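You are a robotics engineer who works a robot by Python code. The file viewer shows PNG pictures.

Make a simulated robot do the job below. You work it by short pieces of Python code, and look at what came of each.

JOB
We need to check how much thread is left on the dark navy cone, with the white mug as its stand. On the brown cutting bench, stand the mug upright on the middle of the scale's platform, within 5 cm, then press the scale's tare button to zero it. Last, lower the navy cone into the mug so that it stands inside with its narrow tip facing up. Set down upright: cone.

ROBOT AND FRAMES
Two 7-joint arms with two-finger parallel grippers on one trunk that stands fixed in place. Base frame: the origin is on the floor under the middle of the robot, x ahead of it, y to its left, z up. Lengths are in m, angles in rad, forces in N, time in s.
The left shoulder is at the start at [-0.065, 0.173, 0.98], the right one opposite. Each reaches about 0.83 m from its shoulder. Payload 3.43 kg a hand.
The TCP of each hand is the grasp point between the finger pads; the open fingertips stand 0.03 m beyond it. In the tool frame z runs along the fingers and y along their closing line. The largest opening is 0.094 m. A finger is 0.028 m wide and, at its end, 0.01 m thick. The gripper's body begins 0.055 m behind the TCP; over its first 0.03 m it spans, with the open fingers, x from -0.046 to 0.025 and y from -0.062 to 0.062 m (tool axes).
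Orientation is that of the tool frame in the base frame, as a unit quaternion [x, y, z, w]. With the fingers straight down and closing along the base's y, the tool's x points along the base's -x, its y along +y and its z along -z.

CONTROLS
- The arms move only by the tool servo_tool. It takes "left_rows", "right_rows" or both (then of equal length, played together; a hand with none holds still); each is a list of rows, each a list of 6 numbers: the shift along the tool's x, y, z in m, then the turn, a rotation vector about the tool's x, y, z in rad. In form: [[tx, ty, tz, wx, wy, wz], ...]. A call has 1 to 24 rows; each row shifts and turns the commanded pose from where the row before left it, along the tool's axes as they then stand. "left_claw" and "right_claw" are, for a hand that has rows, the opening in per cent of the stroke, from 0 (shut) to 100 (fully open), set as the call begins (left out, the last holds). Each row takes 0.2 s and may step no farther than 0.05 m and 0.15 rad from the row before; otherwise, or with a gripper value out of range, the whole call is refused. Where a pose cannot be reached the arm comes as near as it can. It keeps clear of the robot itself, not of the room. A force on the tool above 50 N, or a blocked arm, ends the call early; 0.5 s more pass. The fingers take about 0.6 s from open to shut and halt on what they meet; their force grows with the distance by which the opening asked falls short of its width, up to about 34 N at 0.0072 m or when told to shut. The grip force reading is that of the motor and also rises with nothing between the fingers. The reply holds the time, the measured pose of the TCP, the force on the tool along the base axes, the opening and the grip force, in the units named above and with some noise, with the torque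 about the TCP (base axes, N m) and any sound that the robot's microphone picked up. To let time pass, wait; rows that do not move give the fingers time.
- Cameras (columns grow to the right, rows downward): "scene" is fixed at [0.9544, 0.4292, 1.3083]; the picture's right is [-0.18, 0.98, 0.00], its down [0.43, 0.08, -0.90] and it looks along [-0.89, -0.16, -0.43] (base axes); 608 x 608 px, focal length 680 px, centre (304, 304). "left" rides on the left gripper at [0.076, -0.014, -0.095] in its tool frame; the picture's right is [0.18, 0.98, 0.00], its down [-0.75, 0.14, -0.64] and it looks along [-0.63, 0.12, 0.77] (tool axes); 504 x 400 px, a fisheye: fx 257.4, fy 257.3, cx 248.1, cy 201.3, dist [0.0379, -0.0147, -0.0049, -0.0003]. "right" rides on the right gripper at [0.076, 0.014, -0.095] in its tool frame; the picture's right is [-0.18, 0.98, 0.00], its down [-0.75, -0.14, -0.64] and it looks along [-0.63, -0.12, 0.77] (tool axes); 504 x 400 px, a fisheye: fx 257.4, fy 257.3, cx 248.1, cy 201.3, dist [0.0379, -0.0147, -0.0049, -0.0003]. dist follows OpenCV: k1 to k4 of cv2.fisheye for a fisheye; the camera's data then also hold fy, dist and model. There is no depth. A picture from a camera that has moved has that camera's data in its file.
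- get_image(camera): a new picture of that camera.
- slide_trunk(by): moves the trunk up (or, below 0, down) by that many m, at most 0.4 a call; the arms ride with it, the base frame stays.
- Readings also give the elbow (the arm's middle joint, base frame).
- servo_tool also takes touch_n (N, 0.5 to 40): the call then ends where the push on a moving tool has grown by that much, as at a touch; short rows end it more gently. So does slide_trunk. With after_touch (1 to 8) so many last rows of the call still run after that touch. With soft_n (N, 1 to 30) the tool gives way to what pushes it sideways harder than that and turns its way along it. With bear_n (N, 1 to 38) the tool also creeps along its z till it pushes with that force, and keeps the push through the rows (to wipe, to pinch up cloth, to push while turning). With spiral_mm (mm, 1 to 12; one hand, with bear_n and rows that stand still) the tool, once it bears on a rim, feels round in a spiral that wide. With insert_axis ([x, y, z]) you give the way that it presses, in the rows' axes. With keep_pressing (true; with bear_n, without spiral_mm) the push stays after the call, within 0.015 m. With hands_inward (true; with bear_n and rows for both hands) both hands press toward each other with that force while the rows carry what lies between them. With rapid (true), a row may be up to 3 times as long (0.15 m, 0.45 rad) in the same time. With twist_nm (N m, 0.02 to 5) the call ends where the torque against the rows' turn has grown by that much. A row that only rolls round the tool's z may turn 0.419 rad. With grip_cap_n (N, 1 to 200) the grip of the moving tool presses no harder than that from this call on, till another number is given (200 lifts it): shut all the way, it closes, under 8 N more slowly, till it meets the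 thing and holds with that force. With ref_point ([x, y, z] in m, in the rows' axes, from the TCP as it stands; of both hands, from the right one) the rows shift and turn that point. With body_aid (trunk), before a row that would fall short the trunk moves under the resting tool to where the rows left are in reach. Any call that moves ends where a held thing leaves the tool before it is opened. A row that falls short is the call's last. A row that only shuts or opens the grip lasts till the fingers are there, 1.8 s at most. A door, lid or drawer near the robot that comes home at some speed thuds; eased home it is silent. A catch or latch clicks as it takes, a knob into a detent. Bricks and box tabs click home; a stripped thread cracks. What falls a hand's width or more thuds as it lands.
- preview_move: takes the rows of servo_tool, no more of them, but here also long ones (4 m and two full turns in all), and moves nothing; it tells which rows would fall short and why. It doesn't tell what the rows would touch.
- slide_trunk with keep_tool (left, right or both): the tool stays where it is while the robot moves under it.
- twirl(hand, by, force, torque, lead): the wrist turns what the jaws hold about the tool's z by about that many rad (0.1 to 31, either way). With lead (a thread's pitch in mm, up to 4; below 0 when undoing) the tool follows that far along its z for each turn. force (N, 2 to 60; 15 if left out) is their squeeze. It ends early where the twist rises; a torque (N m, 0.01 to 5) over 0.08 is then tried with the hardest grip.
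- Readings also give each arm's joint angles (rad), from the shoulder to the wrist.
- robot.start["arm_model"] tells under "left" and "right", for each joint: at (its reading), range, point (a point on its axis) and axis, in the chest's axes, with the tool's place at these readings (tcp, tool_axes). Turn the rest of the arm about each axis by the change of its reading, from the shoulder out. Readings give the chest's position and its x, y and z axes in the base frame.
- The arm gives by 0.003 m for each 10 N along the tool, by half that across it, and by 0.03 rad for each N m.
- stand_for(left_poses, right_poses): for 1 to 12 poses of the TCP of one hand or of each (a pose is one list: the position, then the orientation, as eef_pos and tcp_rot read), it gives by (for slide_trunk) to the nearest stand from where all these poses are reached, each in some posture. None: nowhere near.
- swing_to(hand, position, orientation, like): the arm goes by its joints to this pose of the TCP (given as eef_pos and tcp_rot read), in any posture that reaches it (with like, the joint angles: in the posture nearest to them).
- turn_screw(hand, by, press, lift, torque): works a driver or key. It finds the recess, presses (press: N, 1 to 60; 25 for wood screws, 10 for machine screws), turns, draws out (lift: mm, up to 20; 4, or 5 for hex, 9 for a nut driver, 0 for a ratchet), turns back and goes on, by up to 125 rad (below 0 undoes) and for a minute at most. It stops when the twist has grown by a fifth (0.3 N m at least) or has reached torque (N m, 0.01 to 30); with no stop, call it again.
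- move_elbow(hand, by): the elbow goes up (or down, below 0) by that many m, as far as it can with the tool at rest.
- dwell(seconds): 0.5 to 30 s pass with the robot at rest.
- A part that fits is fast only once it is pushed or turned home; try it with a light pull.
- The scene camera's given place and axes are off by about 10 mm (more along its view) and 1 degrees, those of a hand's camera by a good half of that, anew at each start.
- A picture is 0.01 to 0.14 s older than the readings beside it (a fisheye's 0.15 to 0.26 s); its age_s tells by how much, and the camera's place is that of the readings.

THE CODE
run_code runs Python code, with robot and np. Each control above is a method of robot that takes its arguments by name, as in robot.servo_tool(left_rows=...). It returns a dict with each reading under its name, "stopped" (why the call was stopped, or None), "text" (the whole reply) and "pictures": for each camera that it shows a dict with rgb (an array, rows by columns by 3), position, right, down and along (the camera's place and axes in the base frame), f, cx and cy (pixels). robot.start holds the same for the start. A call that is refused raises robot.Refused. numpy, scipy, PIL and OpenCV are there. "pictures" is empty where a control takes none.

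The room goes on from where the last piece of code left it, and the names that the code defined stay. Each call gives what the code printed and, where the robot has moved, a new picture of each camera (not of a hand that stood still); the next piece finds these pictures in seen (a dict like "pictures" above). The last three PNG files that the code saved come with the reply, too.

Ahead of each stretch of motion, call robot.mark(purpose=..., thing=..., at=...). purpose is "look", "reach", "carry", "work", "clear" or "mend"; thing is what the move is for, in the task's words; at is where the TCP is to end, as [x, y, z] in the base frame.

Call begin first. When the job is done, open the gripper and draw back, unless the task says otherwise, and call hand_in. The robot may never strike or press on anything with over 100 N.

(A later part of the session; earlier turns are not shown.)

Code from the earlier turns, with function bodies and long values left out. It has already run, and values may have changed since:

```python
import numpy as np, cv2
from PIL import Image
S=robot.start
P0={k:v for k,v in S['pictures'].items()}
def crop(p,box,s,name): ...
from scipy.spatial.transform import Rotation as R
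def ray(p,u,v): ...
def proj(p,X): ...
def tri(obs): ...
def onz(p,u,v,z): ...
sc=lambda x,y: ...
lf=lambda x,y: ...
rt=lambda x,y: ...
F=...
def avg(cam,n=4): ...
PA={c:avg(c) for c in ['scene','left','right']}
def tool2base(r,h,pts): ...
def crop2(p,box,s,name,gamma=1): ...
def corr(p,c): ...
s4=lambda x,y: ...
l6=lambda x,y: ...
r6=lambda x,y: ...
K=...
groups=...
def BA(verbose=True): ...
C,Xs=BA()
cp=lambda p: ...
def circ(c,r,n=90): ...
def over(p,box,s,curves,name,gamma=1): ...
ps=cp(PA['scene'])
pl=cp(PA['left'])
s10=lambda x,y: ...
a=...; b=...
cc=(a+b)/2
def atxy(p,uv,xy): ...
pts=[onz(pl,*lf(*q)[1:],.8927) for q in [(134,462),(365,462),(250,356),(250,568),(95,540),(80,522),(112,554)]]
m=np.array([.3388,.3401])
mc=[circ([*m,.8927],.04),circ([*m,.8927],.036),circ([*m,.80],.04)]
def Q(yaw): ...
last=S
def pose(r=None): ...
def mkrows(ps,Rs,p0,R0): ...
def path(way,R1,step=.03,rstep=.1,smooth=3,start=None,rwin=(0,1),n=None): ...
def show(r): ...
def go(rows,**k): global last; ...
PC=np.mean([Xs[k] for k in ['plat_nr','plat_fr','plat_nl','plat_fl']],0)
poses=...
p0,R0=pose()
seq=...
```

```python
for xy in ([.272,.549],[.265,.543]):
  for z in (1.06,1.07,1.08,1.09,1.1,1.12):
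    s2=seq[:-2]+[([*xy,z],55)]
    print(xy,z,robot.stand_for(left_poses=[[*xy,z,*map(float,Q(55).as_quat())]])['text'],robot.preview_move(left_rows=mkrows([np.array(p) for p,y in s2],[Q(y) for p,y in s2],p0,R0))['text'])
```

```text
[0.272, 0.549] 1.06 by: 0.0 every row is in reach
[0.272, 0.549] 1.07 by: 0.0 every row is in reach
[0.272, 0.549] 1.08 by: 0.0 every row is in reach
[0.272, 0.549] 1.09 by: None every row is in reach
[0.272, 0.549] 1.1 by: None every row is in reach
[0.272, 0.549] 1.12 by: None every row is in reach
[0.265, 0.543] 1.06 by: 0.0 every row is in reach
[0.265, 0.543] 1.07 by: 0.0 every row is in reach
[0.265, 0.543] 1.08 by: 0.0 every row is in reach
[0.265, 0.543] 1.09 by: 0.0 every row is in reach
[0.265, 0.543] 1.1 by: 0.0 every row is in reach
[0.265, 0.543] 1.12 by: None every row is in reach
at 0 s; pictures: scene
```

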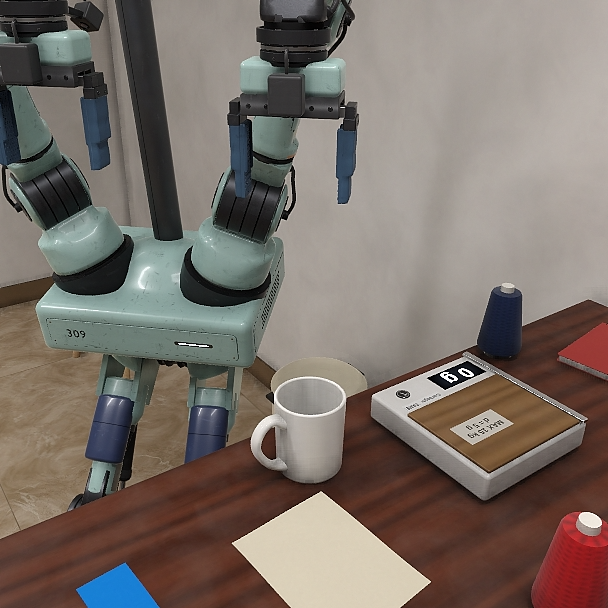

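```python
robot.mark(purpose='reach',thing='white mug',at=[.339,.340,.882])
r=go(path([[.339,.340,1.03],[.339,.340,.95]],Q(-10)),left_claw=100)
P1={c:avg(c,2) for c in ['scene','left']}
for c in P1:P1[c]['name']=c
r1=r
mc=[circ([*m,.894],.04),circ([*m,.894],.036),circ([*m,.806],.035)]
over(P1['left'],(100,0,400,280),4,mc,'a.png')
over(P1['scene'],(220,280,400,500),5,mc+[tool2base(r,'left',[[x,y,.03] for x in (-.0132,.0132) for y in (-.047,.047)])],'b.png')
```

```text
t 2.4 stop None p [0.3392 0.3383 0.9504] rpy [-0.11 -0.01 -9.98] F [0.2, -0.7, -0.4] T [0.0, -0.01, 0.01] gap 0.0943 0.0
    left joints allow a turn about the tool's z of: [2.793, -3.316]
at 2 s; pictures: scene, left, a.png, b.png
```

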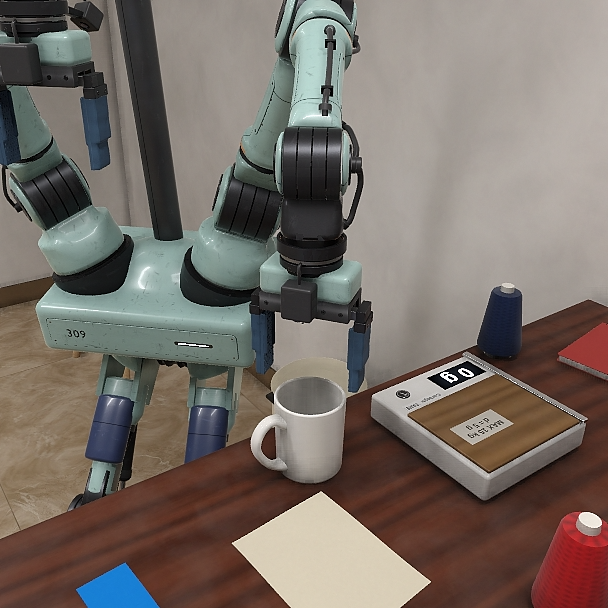

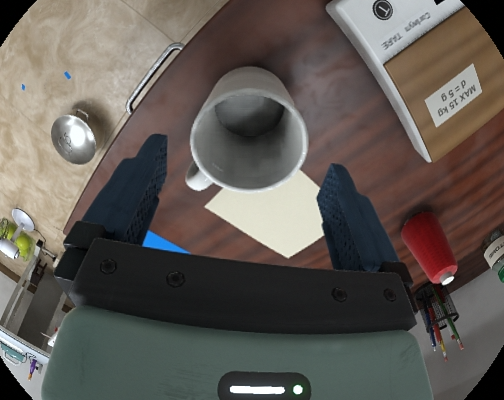

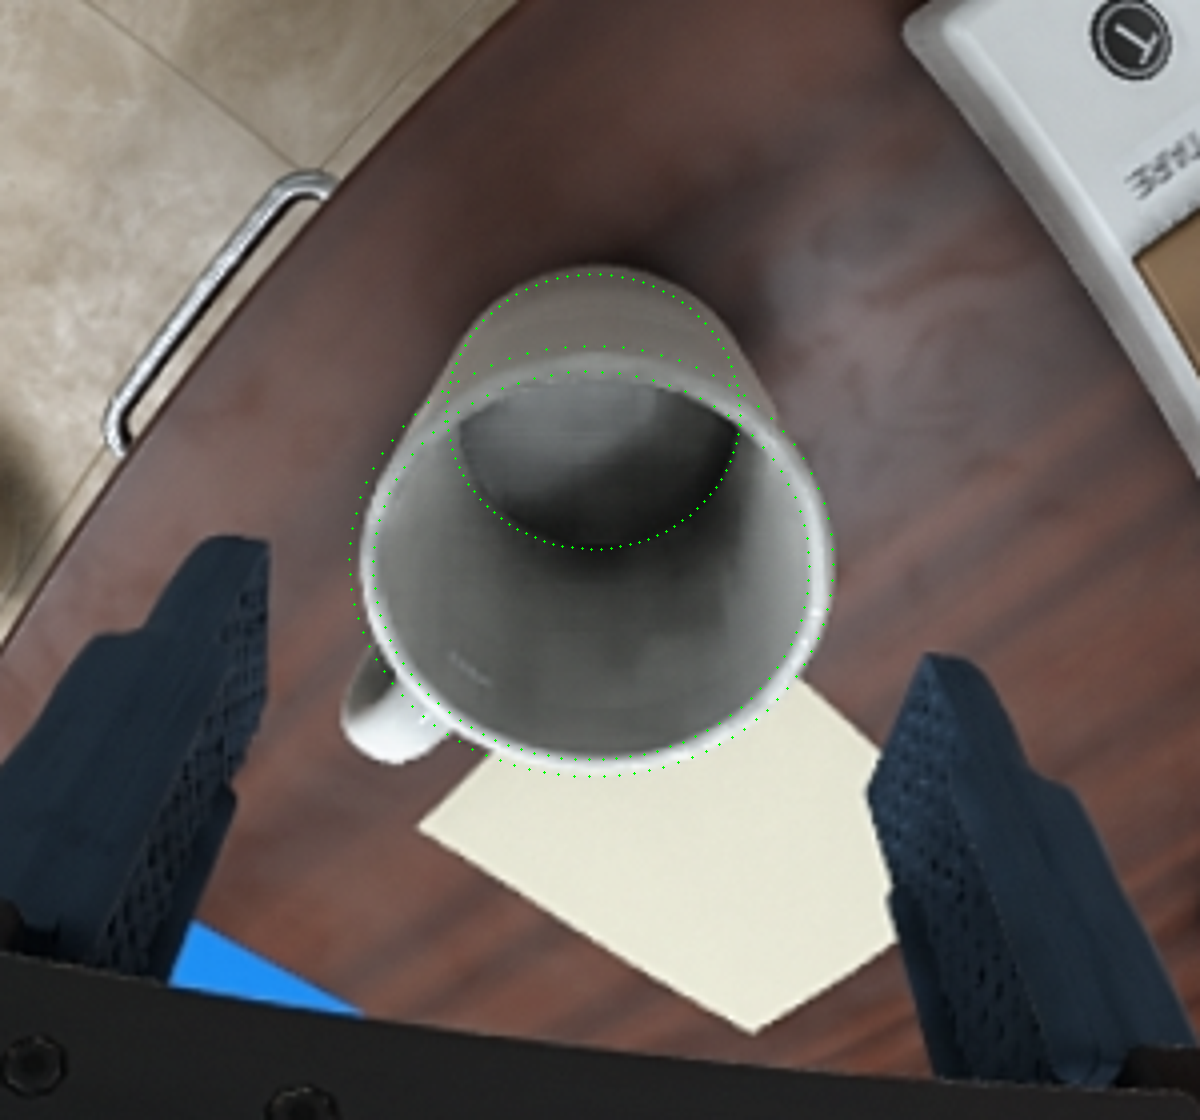

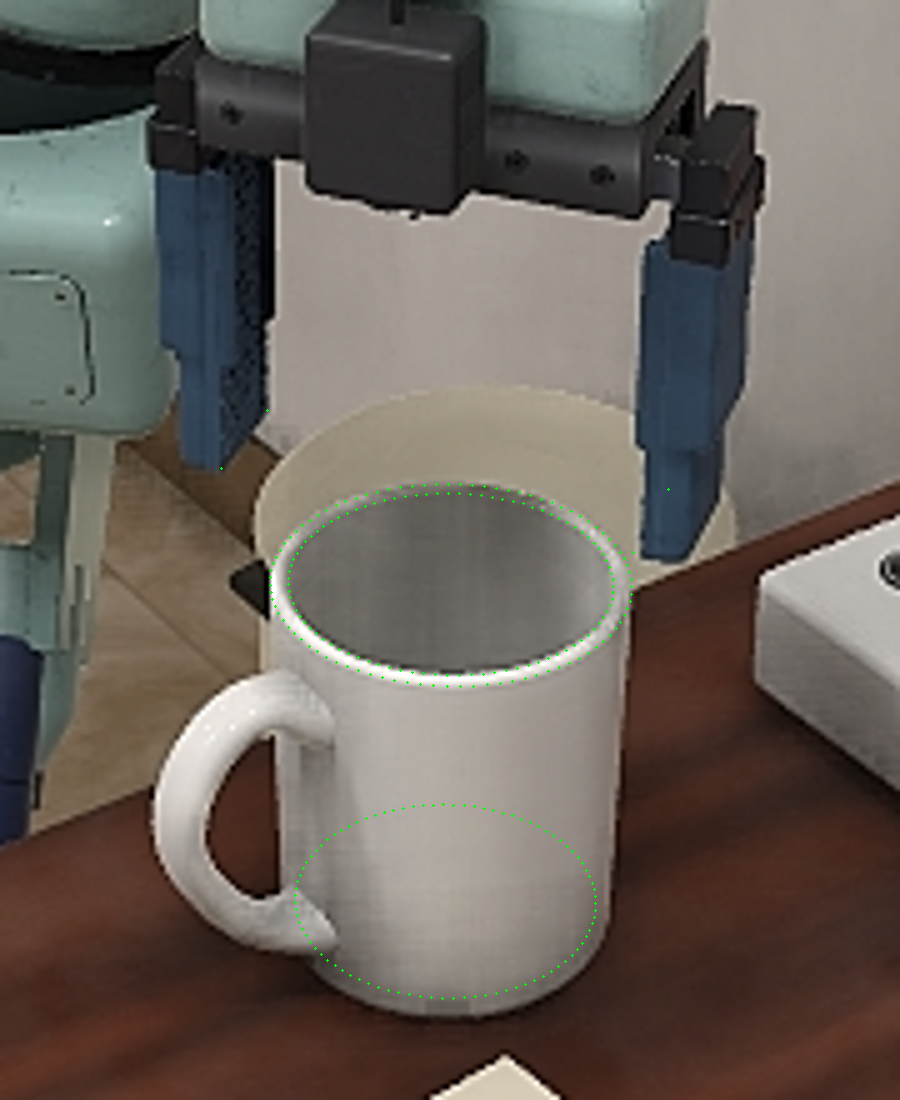

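```python
print(P1['left']['position']-Q(-10).apply([.076,-.014,-.095]))
r=go(path([[.339,.341,.882]],Q(-10),step=.02))
if not r['stopped']:
    r=go([[0]*6],left_claw=0,grip_cap_n=25)
```

```text
[0.3396 0.3397 0.9487]
t 3.8 stop None p [0.3393 0.3403 0.8815] rpy [-0.11 -0.01 -9.87] F [0.7, -0.1, 0.5] T [0.0, 0.01, -0.01] gap 0.0943 0.0
    left joints allow a turn about the tool's z of: [2.793, -4.363]
t 5.0 stop None p [0.339  0.3401 0.8815] rpy [-0.11 -0.01 -9.98] F [-0.2, -1.2, -0.3] T [-0.01, -0.02, -0.01] gap 0.0797 20.2
    left joints allow a turn about the tool's z of: [2.793, -4.363]
at 5 s; pictures: scene, left
```

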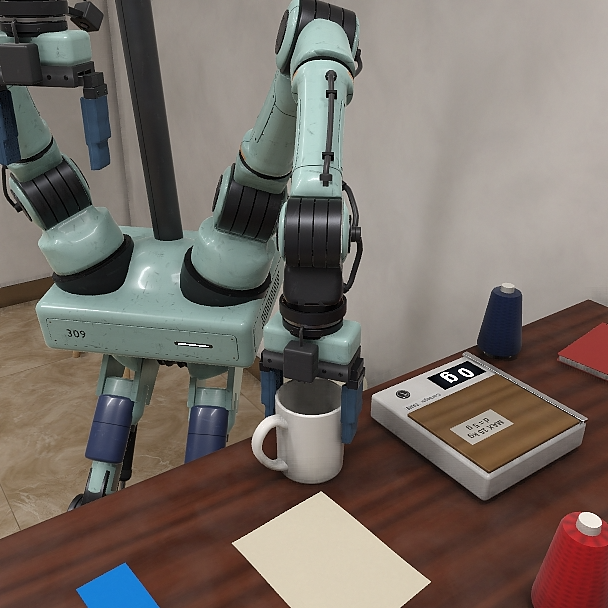

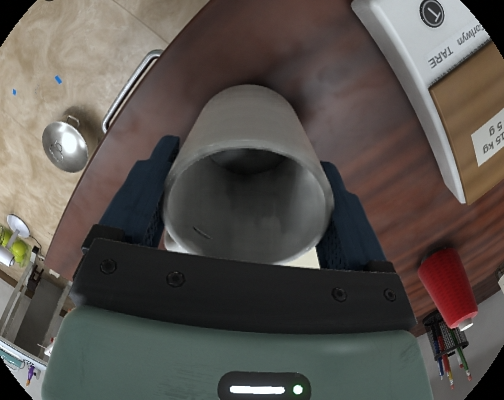

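```python
P2={c:seen[c] for c in ['scene','left']}
for c in P2:P2[c]['name']=c
r2=r
robot.mark(purpose='carry',thing='white mug',at=[.271,.548,.927])
r=go(path([[.339,.340,.975],[.271,.548,.975],[.271,.548,.938]],Q(25),step=.028))
P3={c:avg(c,2) for c in ['scene','left']}
for c in P3:P3[c]['name']=c
r3=r
p=pose()[0]
mc=[circ([*p[:2],p[2]+.0125],.04),circ([*p[:2],p[2]-.078],.037),circ(PC,.05)]
over(P3['scene'],(360,270,608,510),4,mc,'b.png')
```

```text
t 8.4 stop None p [0.2714 0.5499 0.9391] rpy [ 0.34 -0.07 25.07] F [0.0, 1.4, -2.8] T [0.01, 0.03, -0.01] gap 0.0797 20.7
    left joints allow a turn about the tool's z of: [2.793, -4.014]
at 8 s; pictures: scene, left, b.png
```

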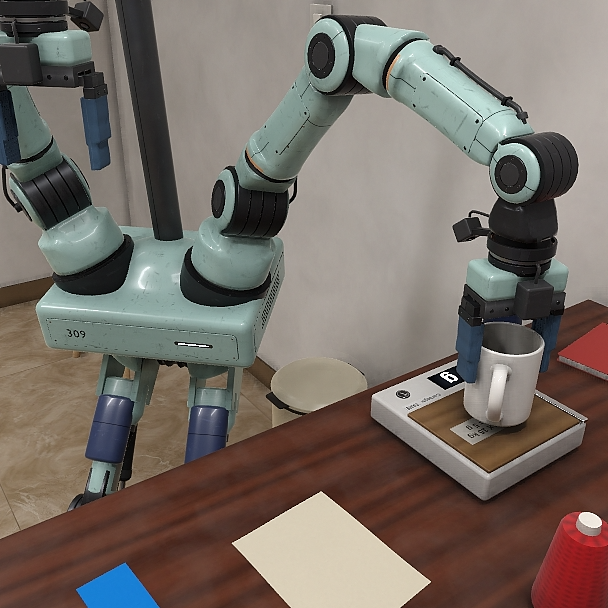

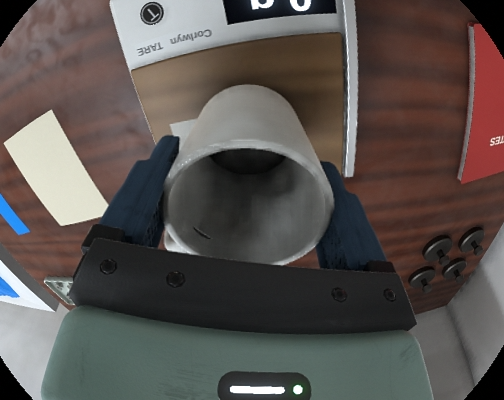

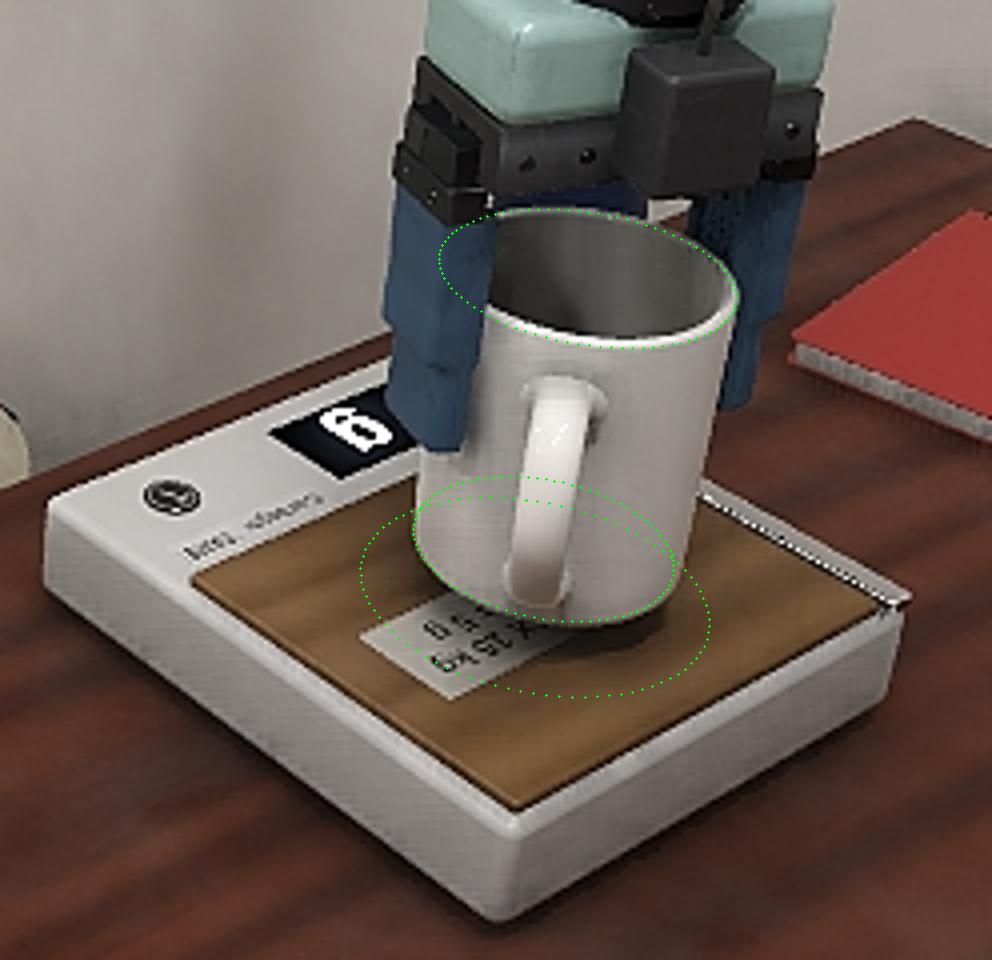

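```python
r=go([[0,0,.004,0,0,0]]*2+[[0,0,.0015,0,0,0]]*6,touch_n=2.5)
```

```text
t 10.3 stop stopped in row 7 (left hand): the force on the tool changed by as much as was asked; the commanded pose now lies on the row's line, as far along as the tool got p [0.2716 0.5498 0.9276] rpy [ 0.31 -0.19 25.07] F [0.1, 0.1, -2.4] T [0.02, 0.03, 0.05] gap 0.0797 20.6
    left joints allow a turn about the tool's z of: [2.793, -4.014]
    stopped in row 7 (left hand): the force on the tool changed by as much as was asked; the commanded pose now lies on the row's line, as far along as the tool got
at 10 s; pictures: scene, left
```

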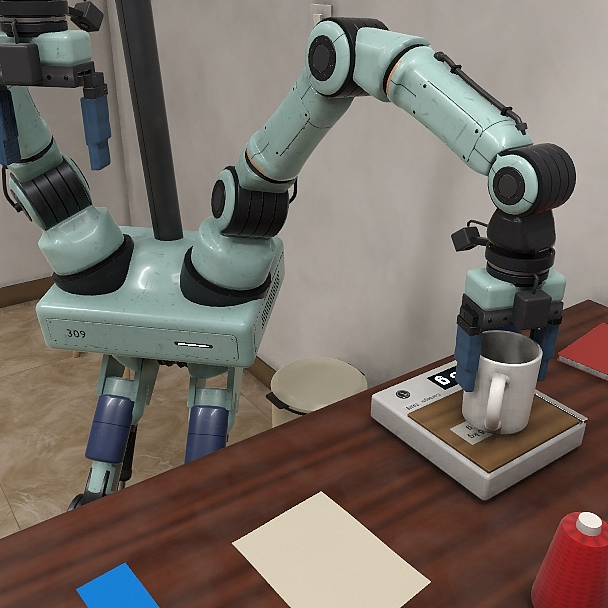

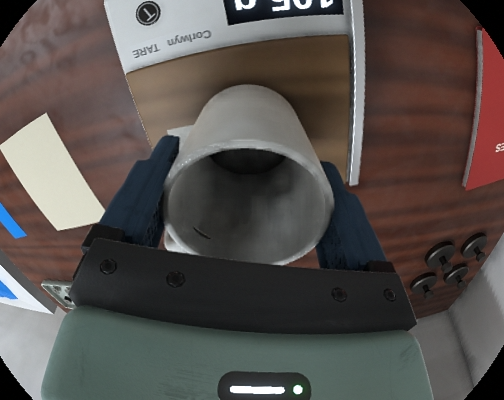

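```python
r4=r
crop2(P1['left'],(300,0,504,180),5,'a.png')
crop2(P2['left'],(340,0,504,220),5,'b.png')
crop2(P3['left'],(0,0,380,240),4,'c.png')
for PP in (P1,P2,P3): print({n:proj(cp(PP['left']),Xs[n])[0].round(1).tolist() for n in ['button','plat_nr','plat_fr','plat_nl','lab1','paperL']})
```

```text
{'button': [383.2, 6.6], 'plat_nr': [385.2, 62.6], 'plat_fr': [433.8, 163.1], 'plat_nl': [491.1, -9.2], 'lab1': [425.4, 98.7], 'paperL': [203.2, 206.9]}
{'button': [433.3, 9.1], 'plat_nr': [432.1, 85.5], 'plat_fr': [468.0, 204.0], 'plat_nl': [538.6, 4.8], 'lab1': [471.7, 131.9], 'paperL': [193.5, 246.9]}
{'button': [149.7, 10.5], 'plat_nr': [128.9, 68.5], 'plat_fr': [176.1, 197.4], 'plat_nl': [340.2, 33.9], 'lab1': [168.6, 123.3], 'paperL': [1.5, 141.8]}
at 10 s; pictures: a.png, b.png, c.png
```

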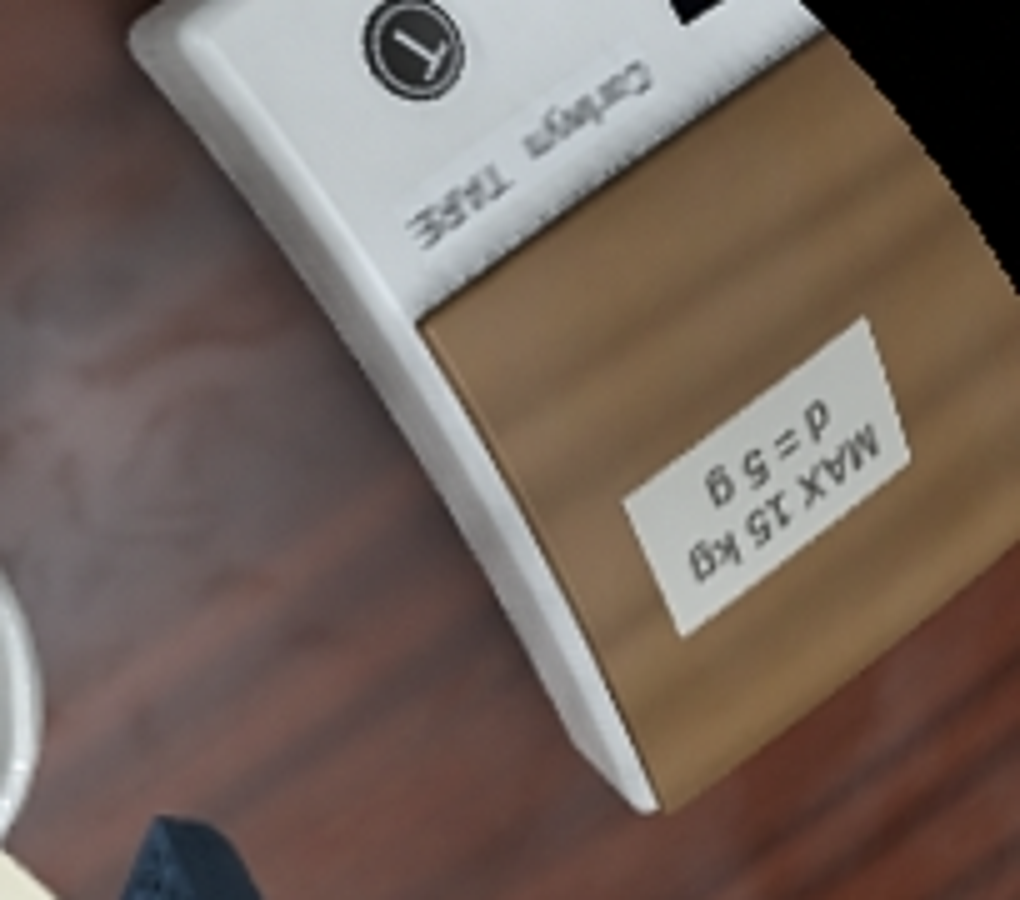

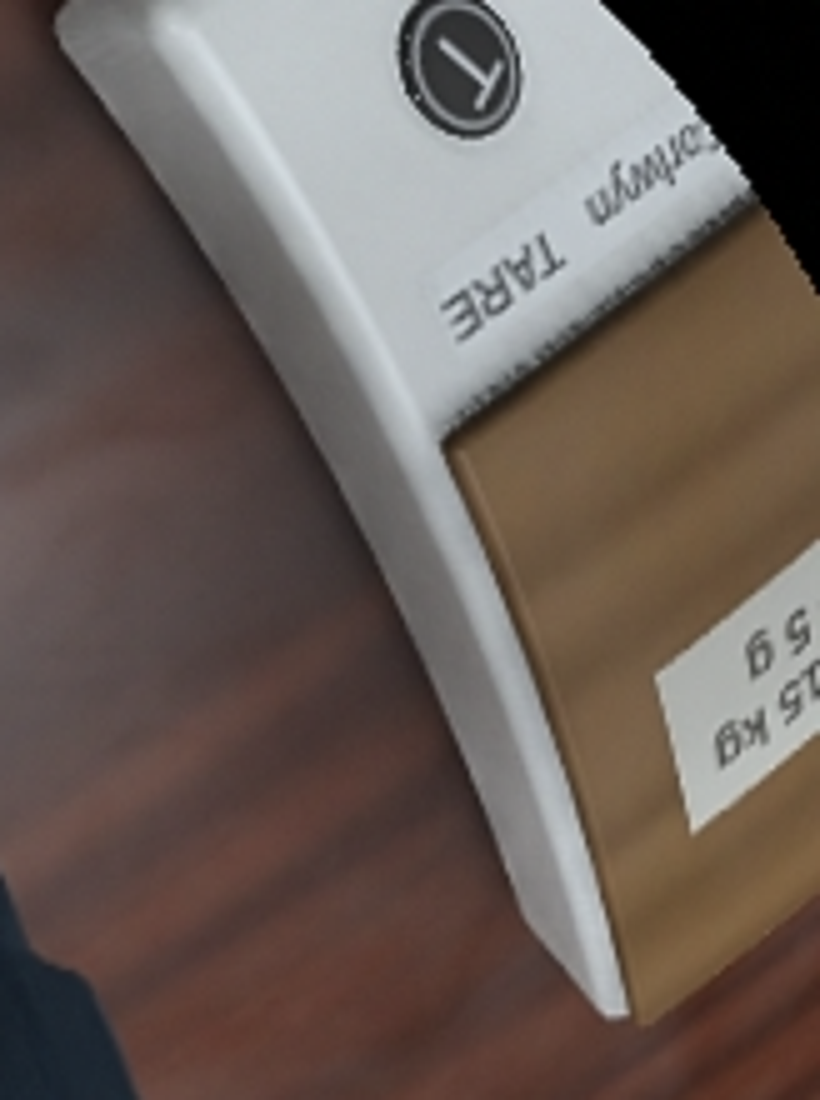

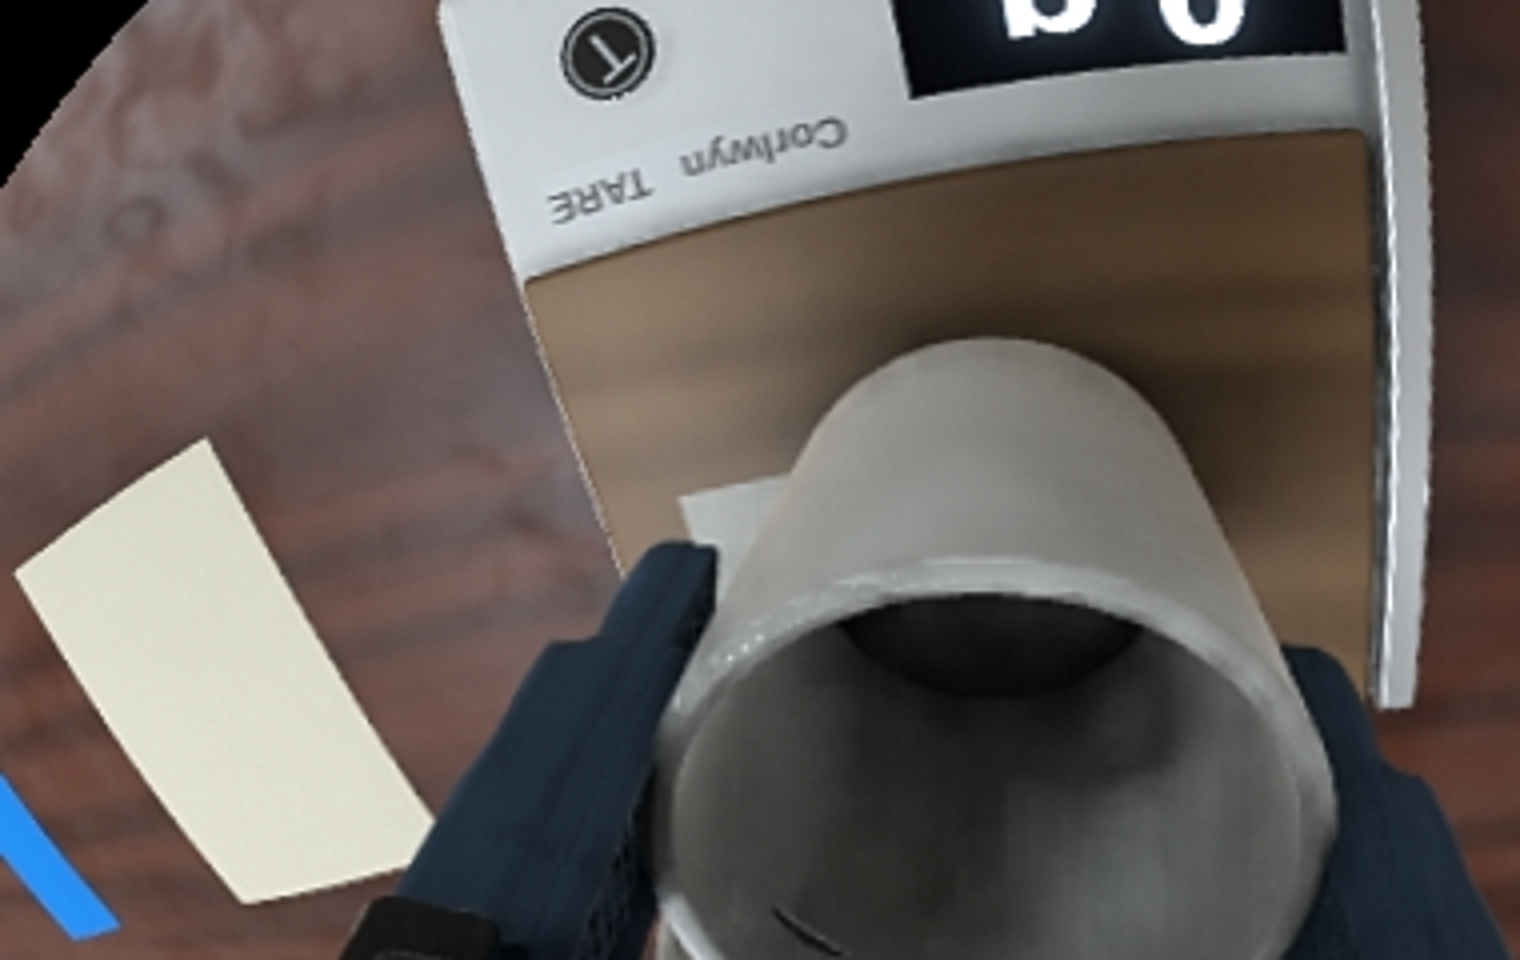

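```python
a5=lambda x,y:(P1['left'],300+x/5-.5,y/5-.5)
a4=lambda x,y:(P1['left'],100+x/4-.5,y/4-.5)
b5=lambda x,y:(P2['left'],340+x/5-.5,y/5-.5)
c4=lambda x,y:(P3['left'],x/4-.5,y/4-.5)
F['button']+=[a5(416,47),b5(463,64),c4(607,53)]
F['lab1']+=[a5(622,502),b5(654,678),c4(678,497)]
F['lab2']+=[a5(682,638),b5(692,835)]
F['lab3']+=[a5(912,461)];F['lab4']+=[a5(865,315)]
F['disp2']+=[a5(684,26),c4(910,100)]
F['paperL']+=[a4(417,826),c4(14,572)]
F['paperB']+=[a4(754,1034),c4(244,905)]
F['paperT']=[(P0['scene'],320.5,490.7),c4(206,437)];groups['bench'].append('paperT')
F['tape2']+=[]
F['plat_nl']+=[c4(1364,130)]
F['plat_fr']+=[a5(669,812),b5(646,1026)]
s5=lambda x,y:(P1['scene'],220+x/5-.5,280+y/5-.5)
rr=dict(r1);rr['left_eef_pos']=[.3395,.3395,.9498]
K+=[(s5(221,468),rr,'left',-1,-1),(s5(641,557),rr,'left',-1,1)]
C,Xs=BA()
```

```text
K scene left [ 1.9 -0.6]
K scene left [-0.6 -0.6]
K scene right [-0.2  0.3]
K left left [2.1 0.7]
K left left [-0.4  0.1]
K left left [-0.3 -0.1]
K right right [-0.1 -0.4]
K right right [0.7 0.4]
K right right [-0.5 -0.3]
K scene left [1.  0.3]
K scene left [-0.6 -0.5]
paperL [0.4758 0.285  0.7991] [[0.0, -0.1], [0.3, -0.2], [-0.1, 0.1], [0.2, 0.8], [-0.4, -0.4]]
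paperR [0.4885 0.4826 0.8   ] [[-0.0, 0.2], [0.3, -0.2], [-0.4, -0.3]]
paperB [0.5814 0.406  0.7993] [[0.5, -0.1], [-0.1, -0.0], [-0.0, 0.2], [-0.2, -0.1]]
button [0.2366 0.4423 0.841 ] [[-0.0, 0.5], [0.1, 0.3], [0.2, 0.2], [0.1, -0.2], [0.0, -0.1], [-0.1, -0.1]]
plat_nr [0.2819 0.4495 0.8445] [[0.0, -0.5], [-0.2, 0.1], [0.2, 0.2]]
plat_fr [0.3717 0.5386 0.8448] [[-0.1, -0.4], [0.6, -0.1], [1.2, 0.4], [0.2, 1.4], [-1.4, -0.6]]
plat_nl [0.1716 0.5604 0.8448] [[-0.9, -0.5], [0.0, -0.9], [0.1, 1.0]]
plat_fl [0.2618 0.6494 0.8446] [[0.2, -0.9], [-0.5, 0.4]]
lab1 [0.3062 0.498  0.8456] [[-0.5, 0.1], [-0.1, 0.3], [0.0, 0.0], [0.5, 0.1], [-0.3, -1.5], [0.1, 0.5]]
lab2 [0.3308 0.5228 0.8461] [[0.2, 0.1], [-0.3, -0.1], [-0.4, -0.0], [0.5, 0.7], [-0.4, -1.0]]
lab3 [0.2813 0.5724 0.8455] [[-0.2, 0.6], [-0.0, -0.2], [0.3, -0.1]]
lab4 [0.2567 0.5473 0.8455] [[-0.1, 0.6], [-0.4, -0.4], [-0.1, -0.5], [0.4, 0.2]]
disp1 [0.1929 0.4717 0.8417] [[0.1, -0.0], [-0.1, -0.0]]
disp2 [0.2167 0.4942 0.8408] [[0.7, 0.2], [-0.4, 0.5], [0.2, -0.3], [-0.2, -0.2]]
rim [0.3394 0.3401 0.8923] [[-0.0, 0.0], [-0.1, 0.1], [0.1, -0.2]]
corner [0.542  0.021  0.7994] [[-0.1, 0.0], [0.1, -0.0]]
tape1 [0.5558 0.157  0.7993] [[-0.0, -0.1], [0.1, 0.1]]
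tape2 [0.518  0.1891 0.7994] [[-0.1, -0.0], [0.1, 0.0]]
dot1 [ 0.3983 -0.4829  0.0002] [[0.2, -0.1], [-0.2, 0.1]]
dot2 [ 0.3962 -0.802   0.0001] [[0.1, -0.1], [-0.1, 0.1]]
paperT [0.3844 0.3617 0.7996] [[0.4, 0.4], [-0.5, -0.3]]
{'scene': array([ 0.006 , -0.004 , -0.0146, -0.0088,  0.0093, -0.0077]), 'left': array([ 0.0007, -0.0004, -0.0043,  0.001 , -0.0017, -0.0022]), 'right': array([ 0.0019, -0.0028,  0.0013, -0.0104,  0.0001, -0.0034])} [0.0134 0.7994 0.8451]
at 10 s; pictures: none, as the robot has not moved
```

```python
B=Xs['button'].copy()
robot.mark(purpose='clear',thing='white mug',at=[.2716,.5498,.99])
r=go([[0]*6],left_claw=100)
assert r['left_finger_gap']>.09
r=go(path([[.2716,.5498,.99]],Q(25),step=.025))
robot.mark(purpose='reach',thing="scale's tare button",at=[B[0],B[1],.885])
r=go(path([[B[0],B[1],1.0],[B[0],B[1],.95],[B[0],B[1],.885]],Q(65),step=.028,rstep=.12,rwin=(0,.65)),left_claw=0)
P5={c:avg(c,2) for c in ['scene','left']}
for c in P5:P5[c]['name']=c
r5=r
over(P5['scene'],(340,270,608,510),4,[circ(B,.0085),circ([.272,.55,.9395],.04)],'b.png')
over(P5['left'],(150,60,504,280),4,[circ(B,.0085)],'a.png')
```

```text
t 11.0 stop None p [0.2716 0.5498 0.9277] rpy [ 0.31 -0.19 25.07] F [-0.7, 0.1, 0.1] T [0.0, 0.01, -0.02] gap 0.0938 0.0
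    left joints allow a turn about the tool's z of: [2.793, -4.014]
t 12.4 stop None p [0.2722 0.5494 0.9896] rpy [-0.22  0.05 24.96] F [1.2, -0.2, -0.2] T [-0.01, 0.01, 0.01] gap 0.0938 0.0
    left joints allow a turn about the tool's z of: [2.618, -3.491]
t 15.2 stop None p [0.2356 0.4429 0.8839] rpy [-0.16 -0.04 64.84] F [1.2, -0.3, -0.2] T [-0.02, -0.01, 0.0] gap 0.0 8.4
    left joints allow a turn about the tool's z of: [3.491, -2.443]
at 15 s; pictures: scene, left, b.png, a.png
```

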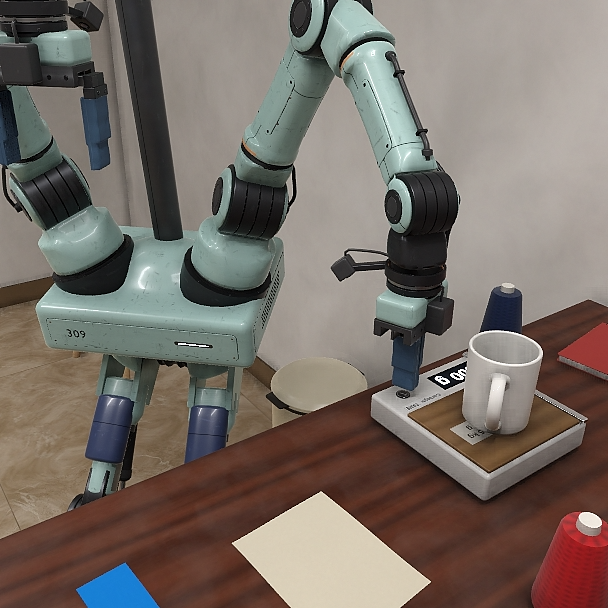

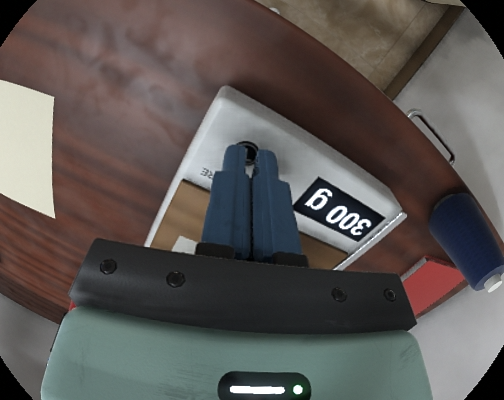

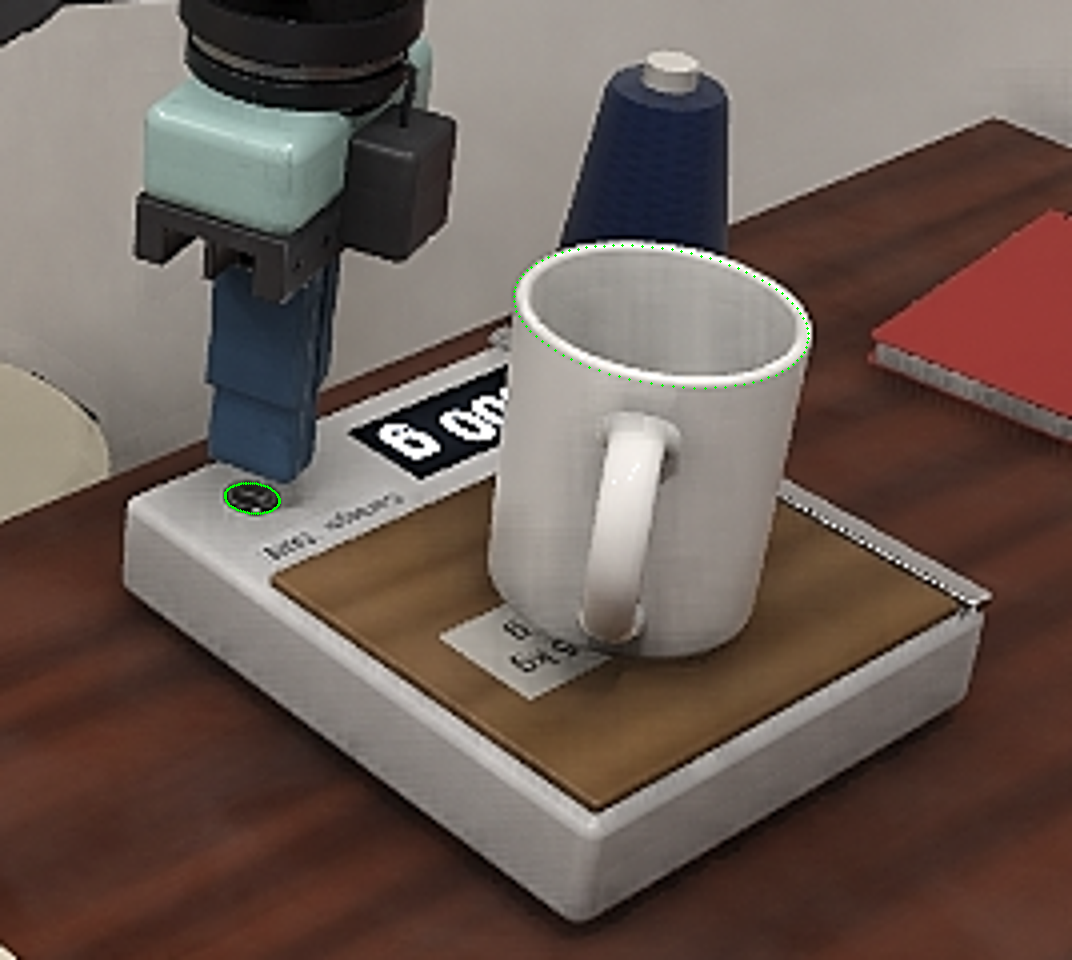

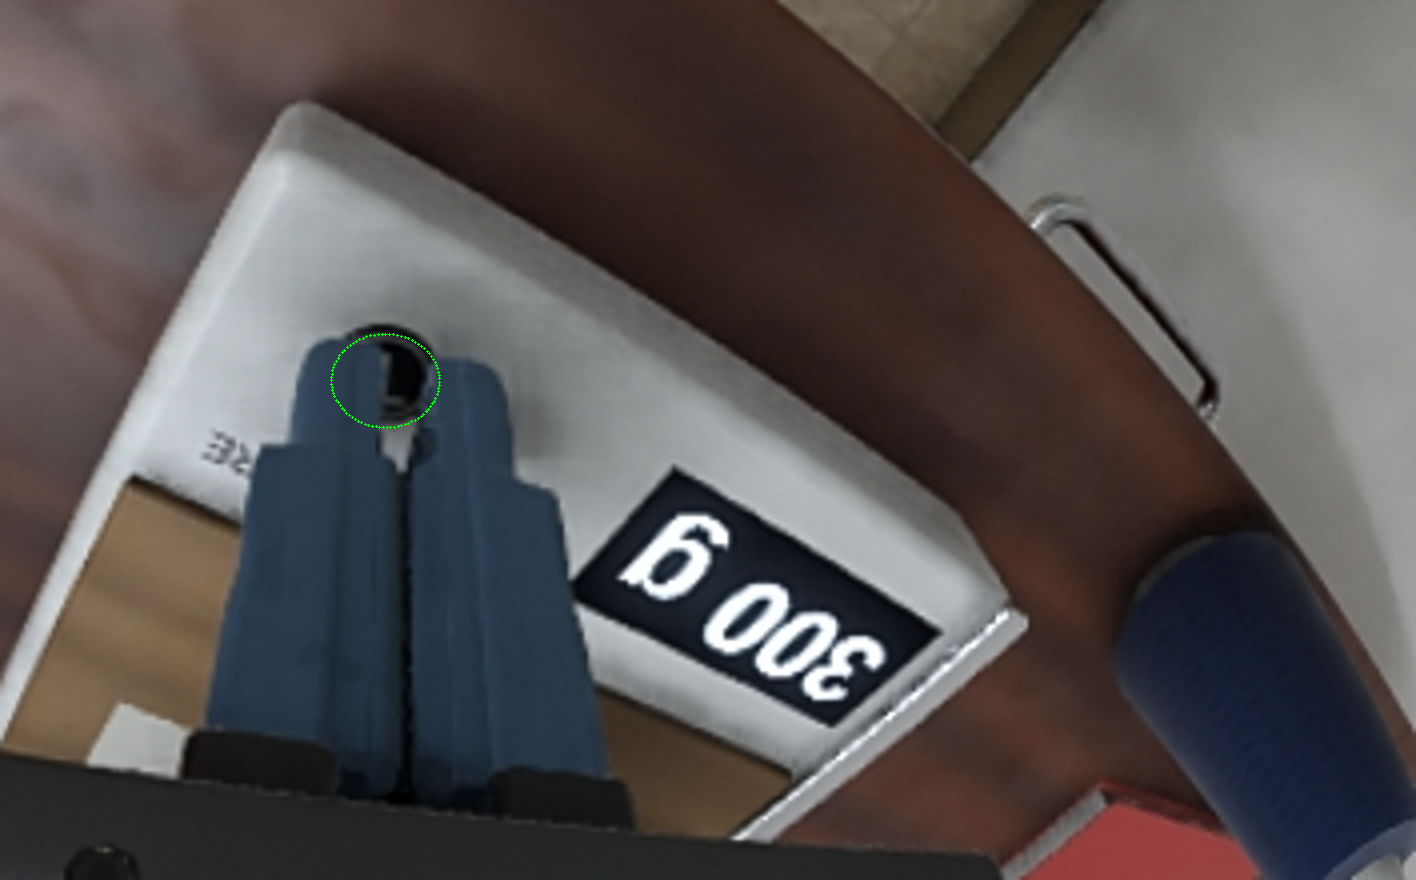

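```python
crop2(P5['left'],(190,125,320,275),8,'a.png',.55)
crop2(P5['scene'],(370,310,450,410),10,'b.png',.6)
crop2(P1['scene'],(240,295,385,400),9,'c.png',.6)
print(P5['left']['position']-pose()[1].apply([.076,-.014,-.095]))
```

```text
[0.2359 0.4424 0.8847]
at 15 s; pictures: a.png, b.png, c.png
```

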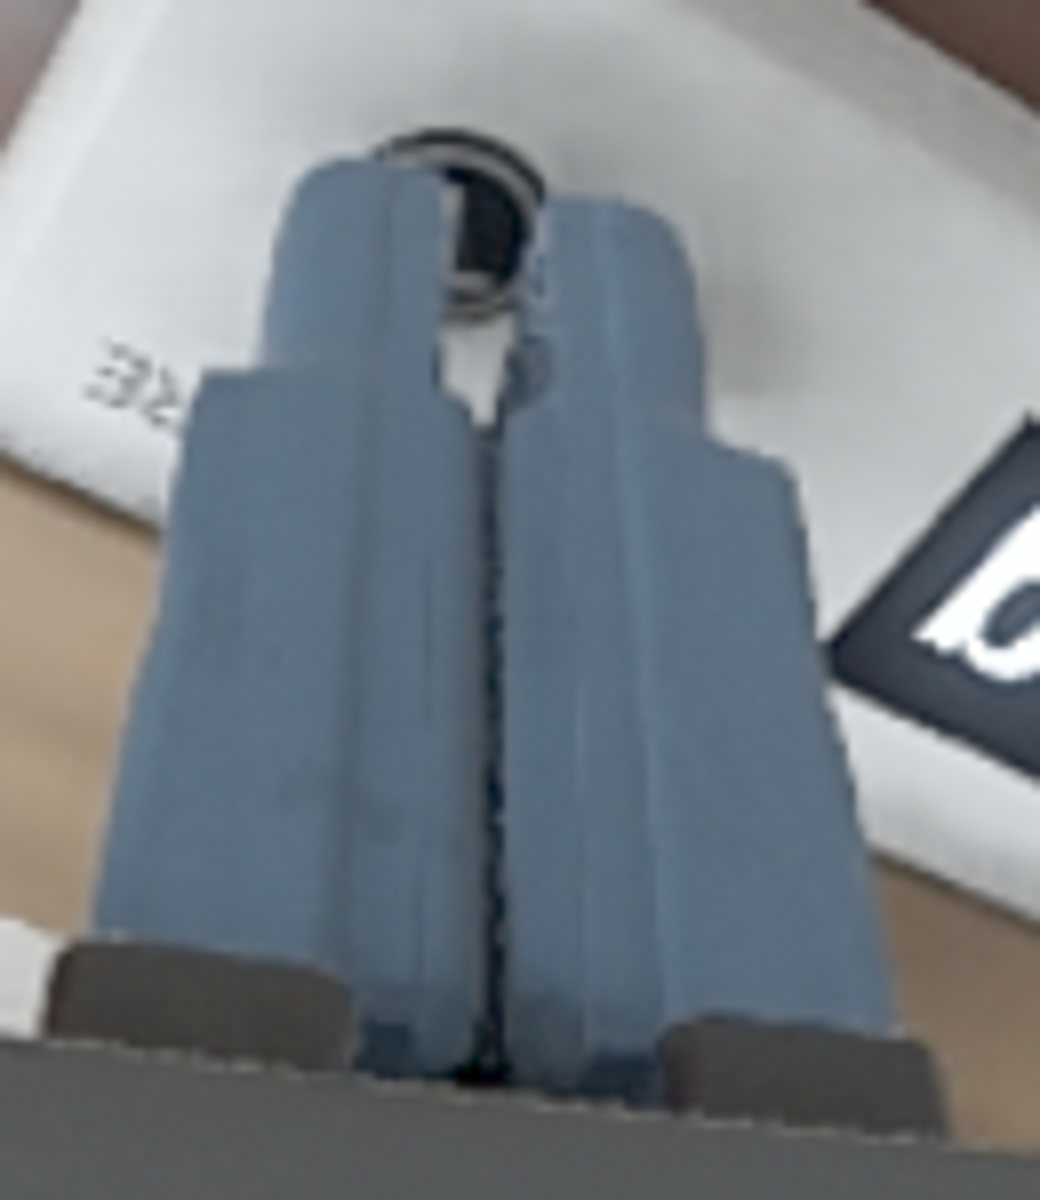

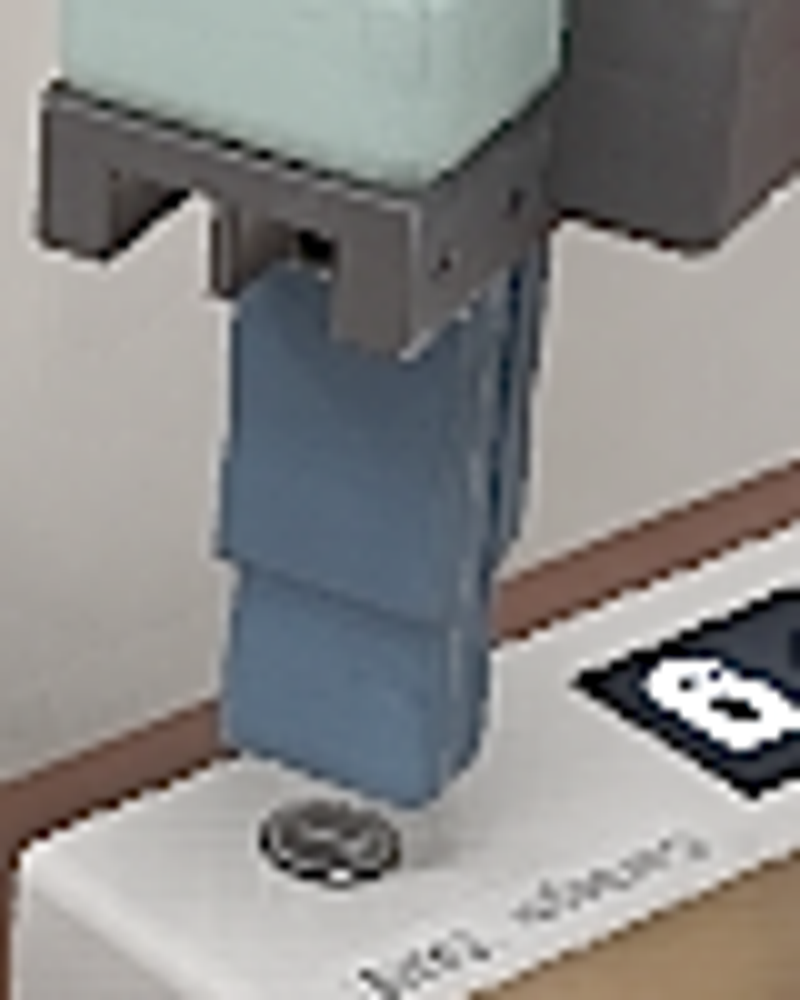

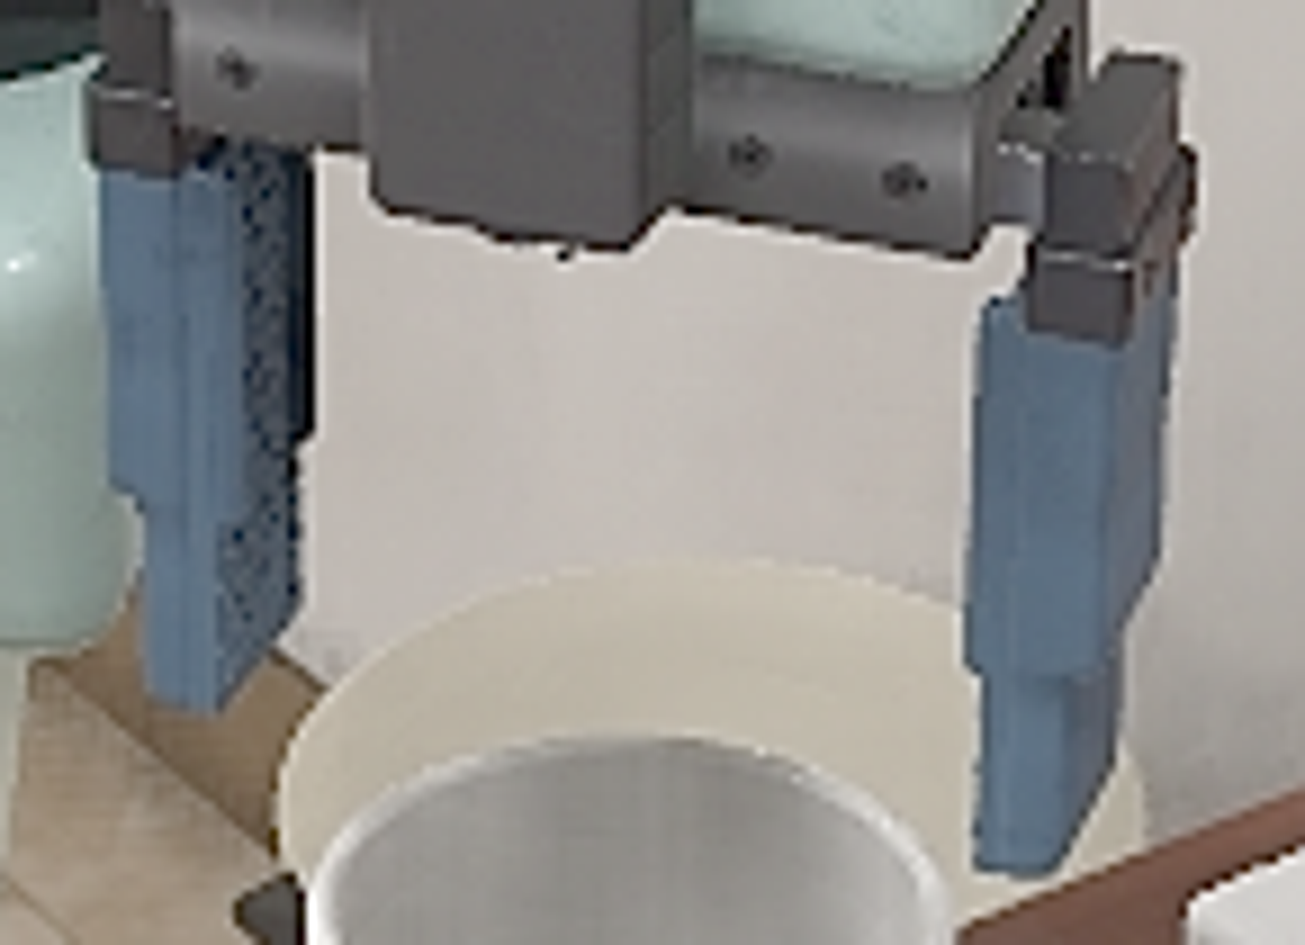

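```python
robot.mark(purpose='work',thing="scale's tare button",at=[B[0],B[1],.869])
d=pose()[1].inv().apply([.0007,-.0006,0])
r=go([[d[0],d[1],.004,0,0,0],[0,0,.004,0,0,0]]+[[0,0,.0015,0,0,0]]*9+[[0,0,-.008,0,0,0],[0,0,-.012,0,0,0]],touch_n=7,after_touch=2)
print(r['text'])
```

```text
t 18.6 stop None p [0.2368 0.4431 0.8923] rpy [-0.12 -0.19 64.93] F [-0.4, 0.5, -0.1] T [0.01, 0.0, -0.02] gap 0.0 9.2
    left joints allow a turn about the tool's z of: [3.491, -2.443]
    a touch in row 10; it went on from row 12
    heard: click
t: 18.6
left_eef_pos: [0.2368, 0.4431, 0.8923]
left_tcp_rot: [-0.537, 0.844, 0.0, 0.002]
left_contact_force: [-0.4, 0.5, -0.1]
left_wrist_torque: [0.01, 0.0, -0.02]
left_finger_gap: 0.0
left_gripper_force: 9.2
left_joint angles: [0.37, 0.052, -0.253, 1.894, -0.223, 0.871, 0.602]
left_elbow: [0.0261, 0.3065, 1.2643]
right_eef_pos: [0.2929, 0.0495, 1.1565]
right_tcp_rot: [0.0, 1.0, 0.0, 0.0]
right_contact_force: [-0.6, -0.1, 0.4]
right_wrist_torque: [0.02, 0.01, -0.01]
right_finger_gap: 0.0942
right_gripper_force: 0.2
right_joint angles: [-0.766, 0.442, 0.195, 1.075, -0.428, 1.81, 0.857]
right_elbow: [0.0998, -0.1544, 1.2585]
left joints allow a turn about the tool's z of: [3.491, -2.443]
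a touch in row 10; it went on from row 12
trunk travel left (down, up): [-0.259, 0.077]
chest position: [-0.0964, -0.0, 0.9849]
chest axes: [[0.9874, 0.0, -0.1585], [0.0, 1.0, 0.0], [0.1585, 0.0, 0.9874]]
heard: click
at 19 s; pictures: scene, left
```

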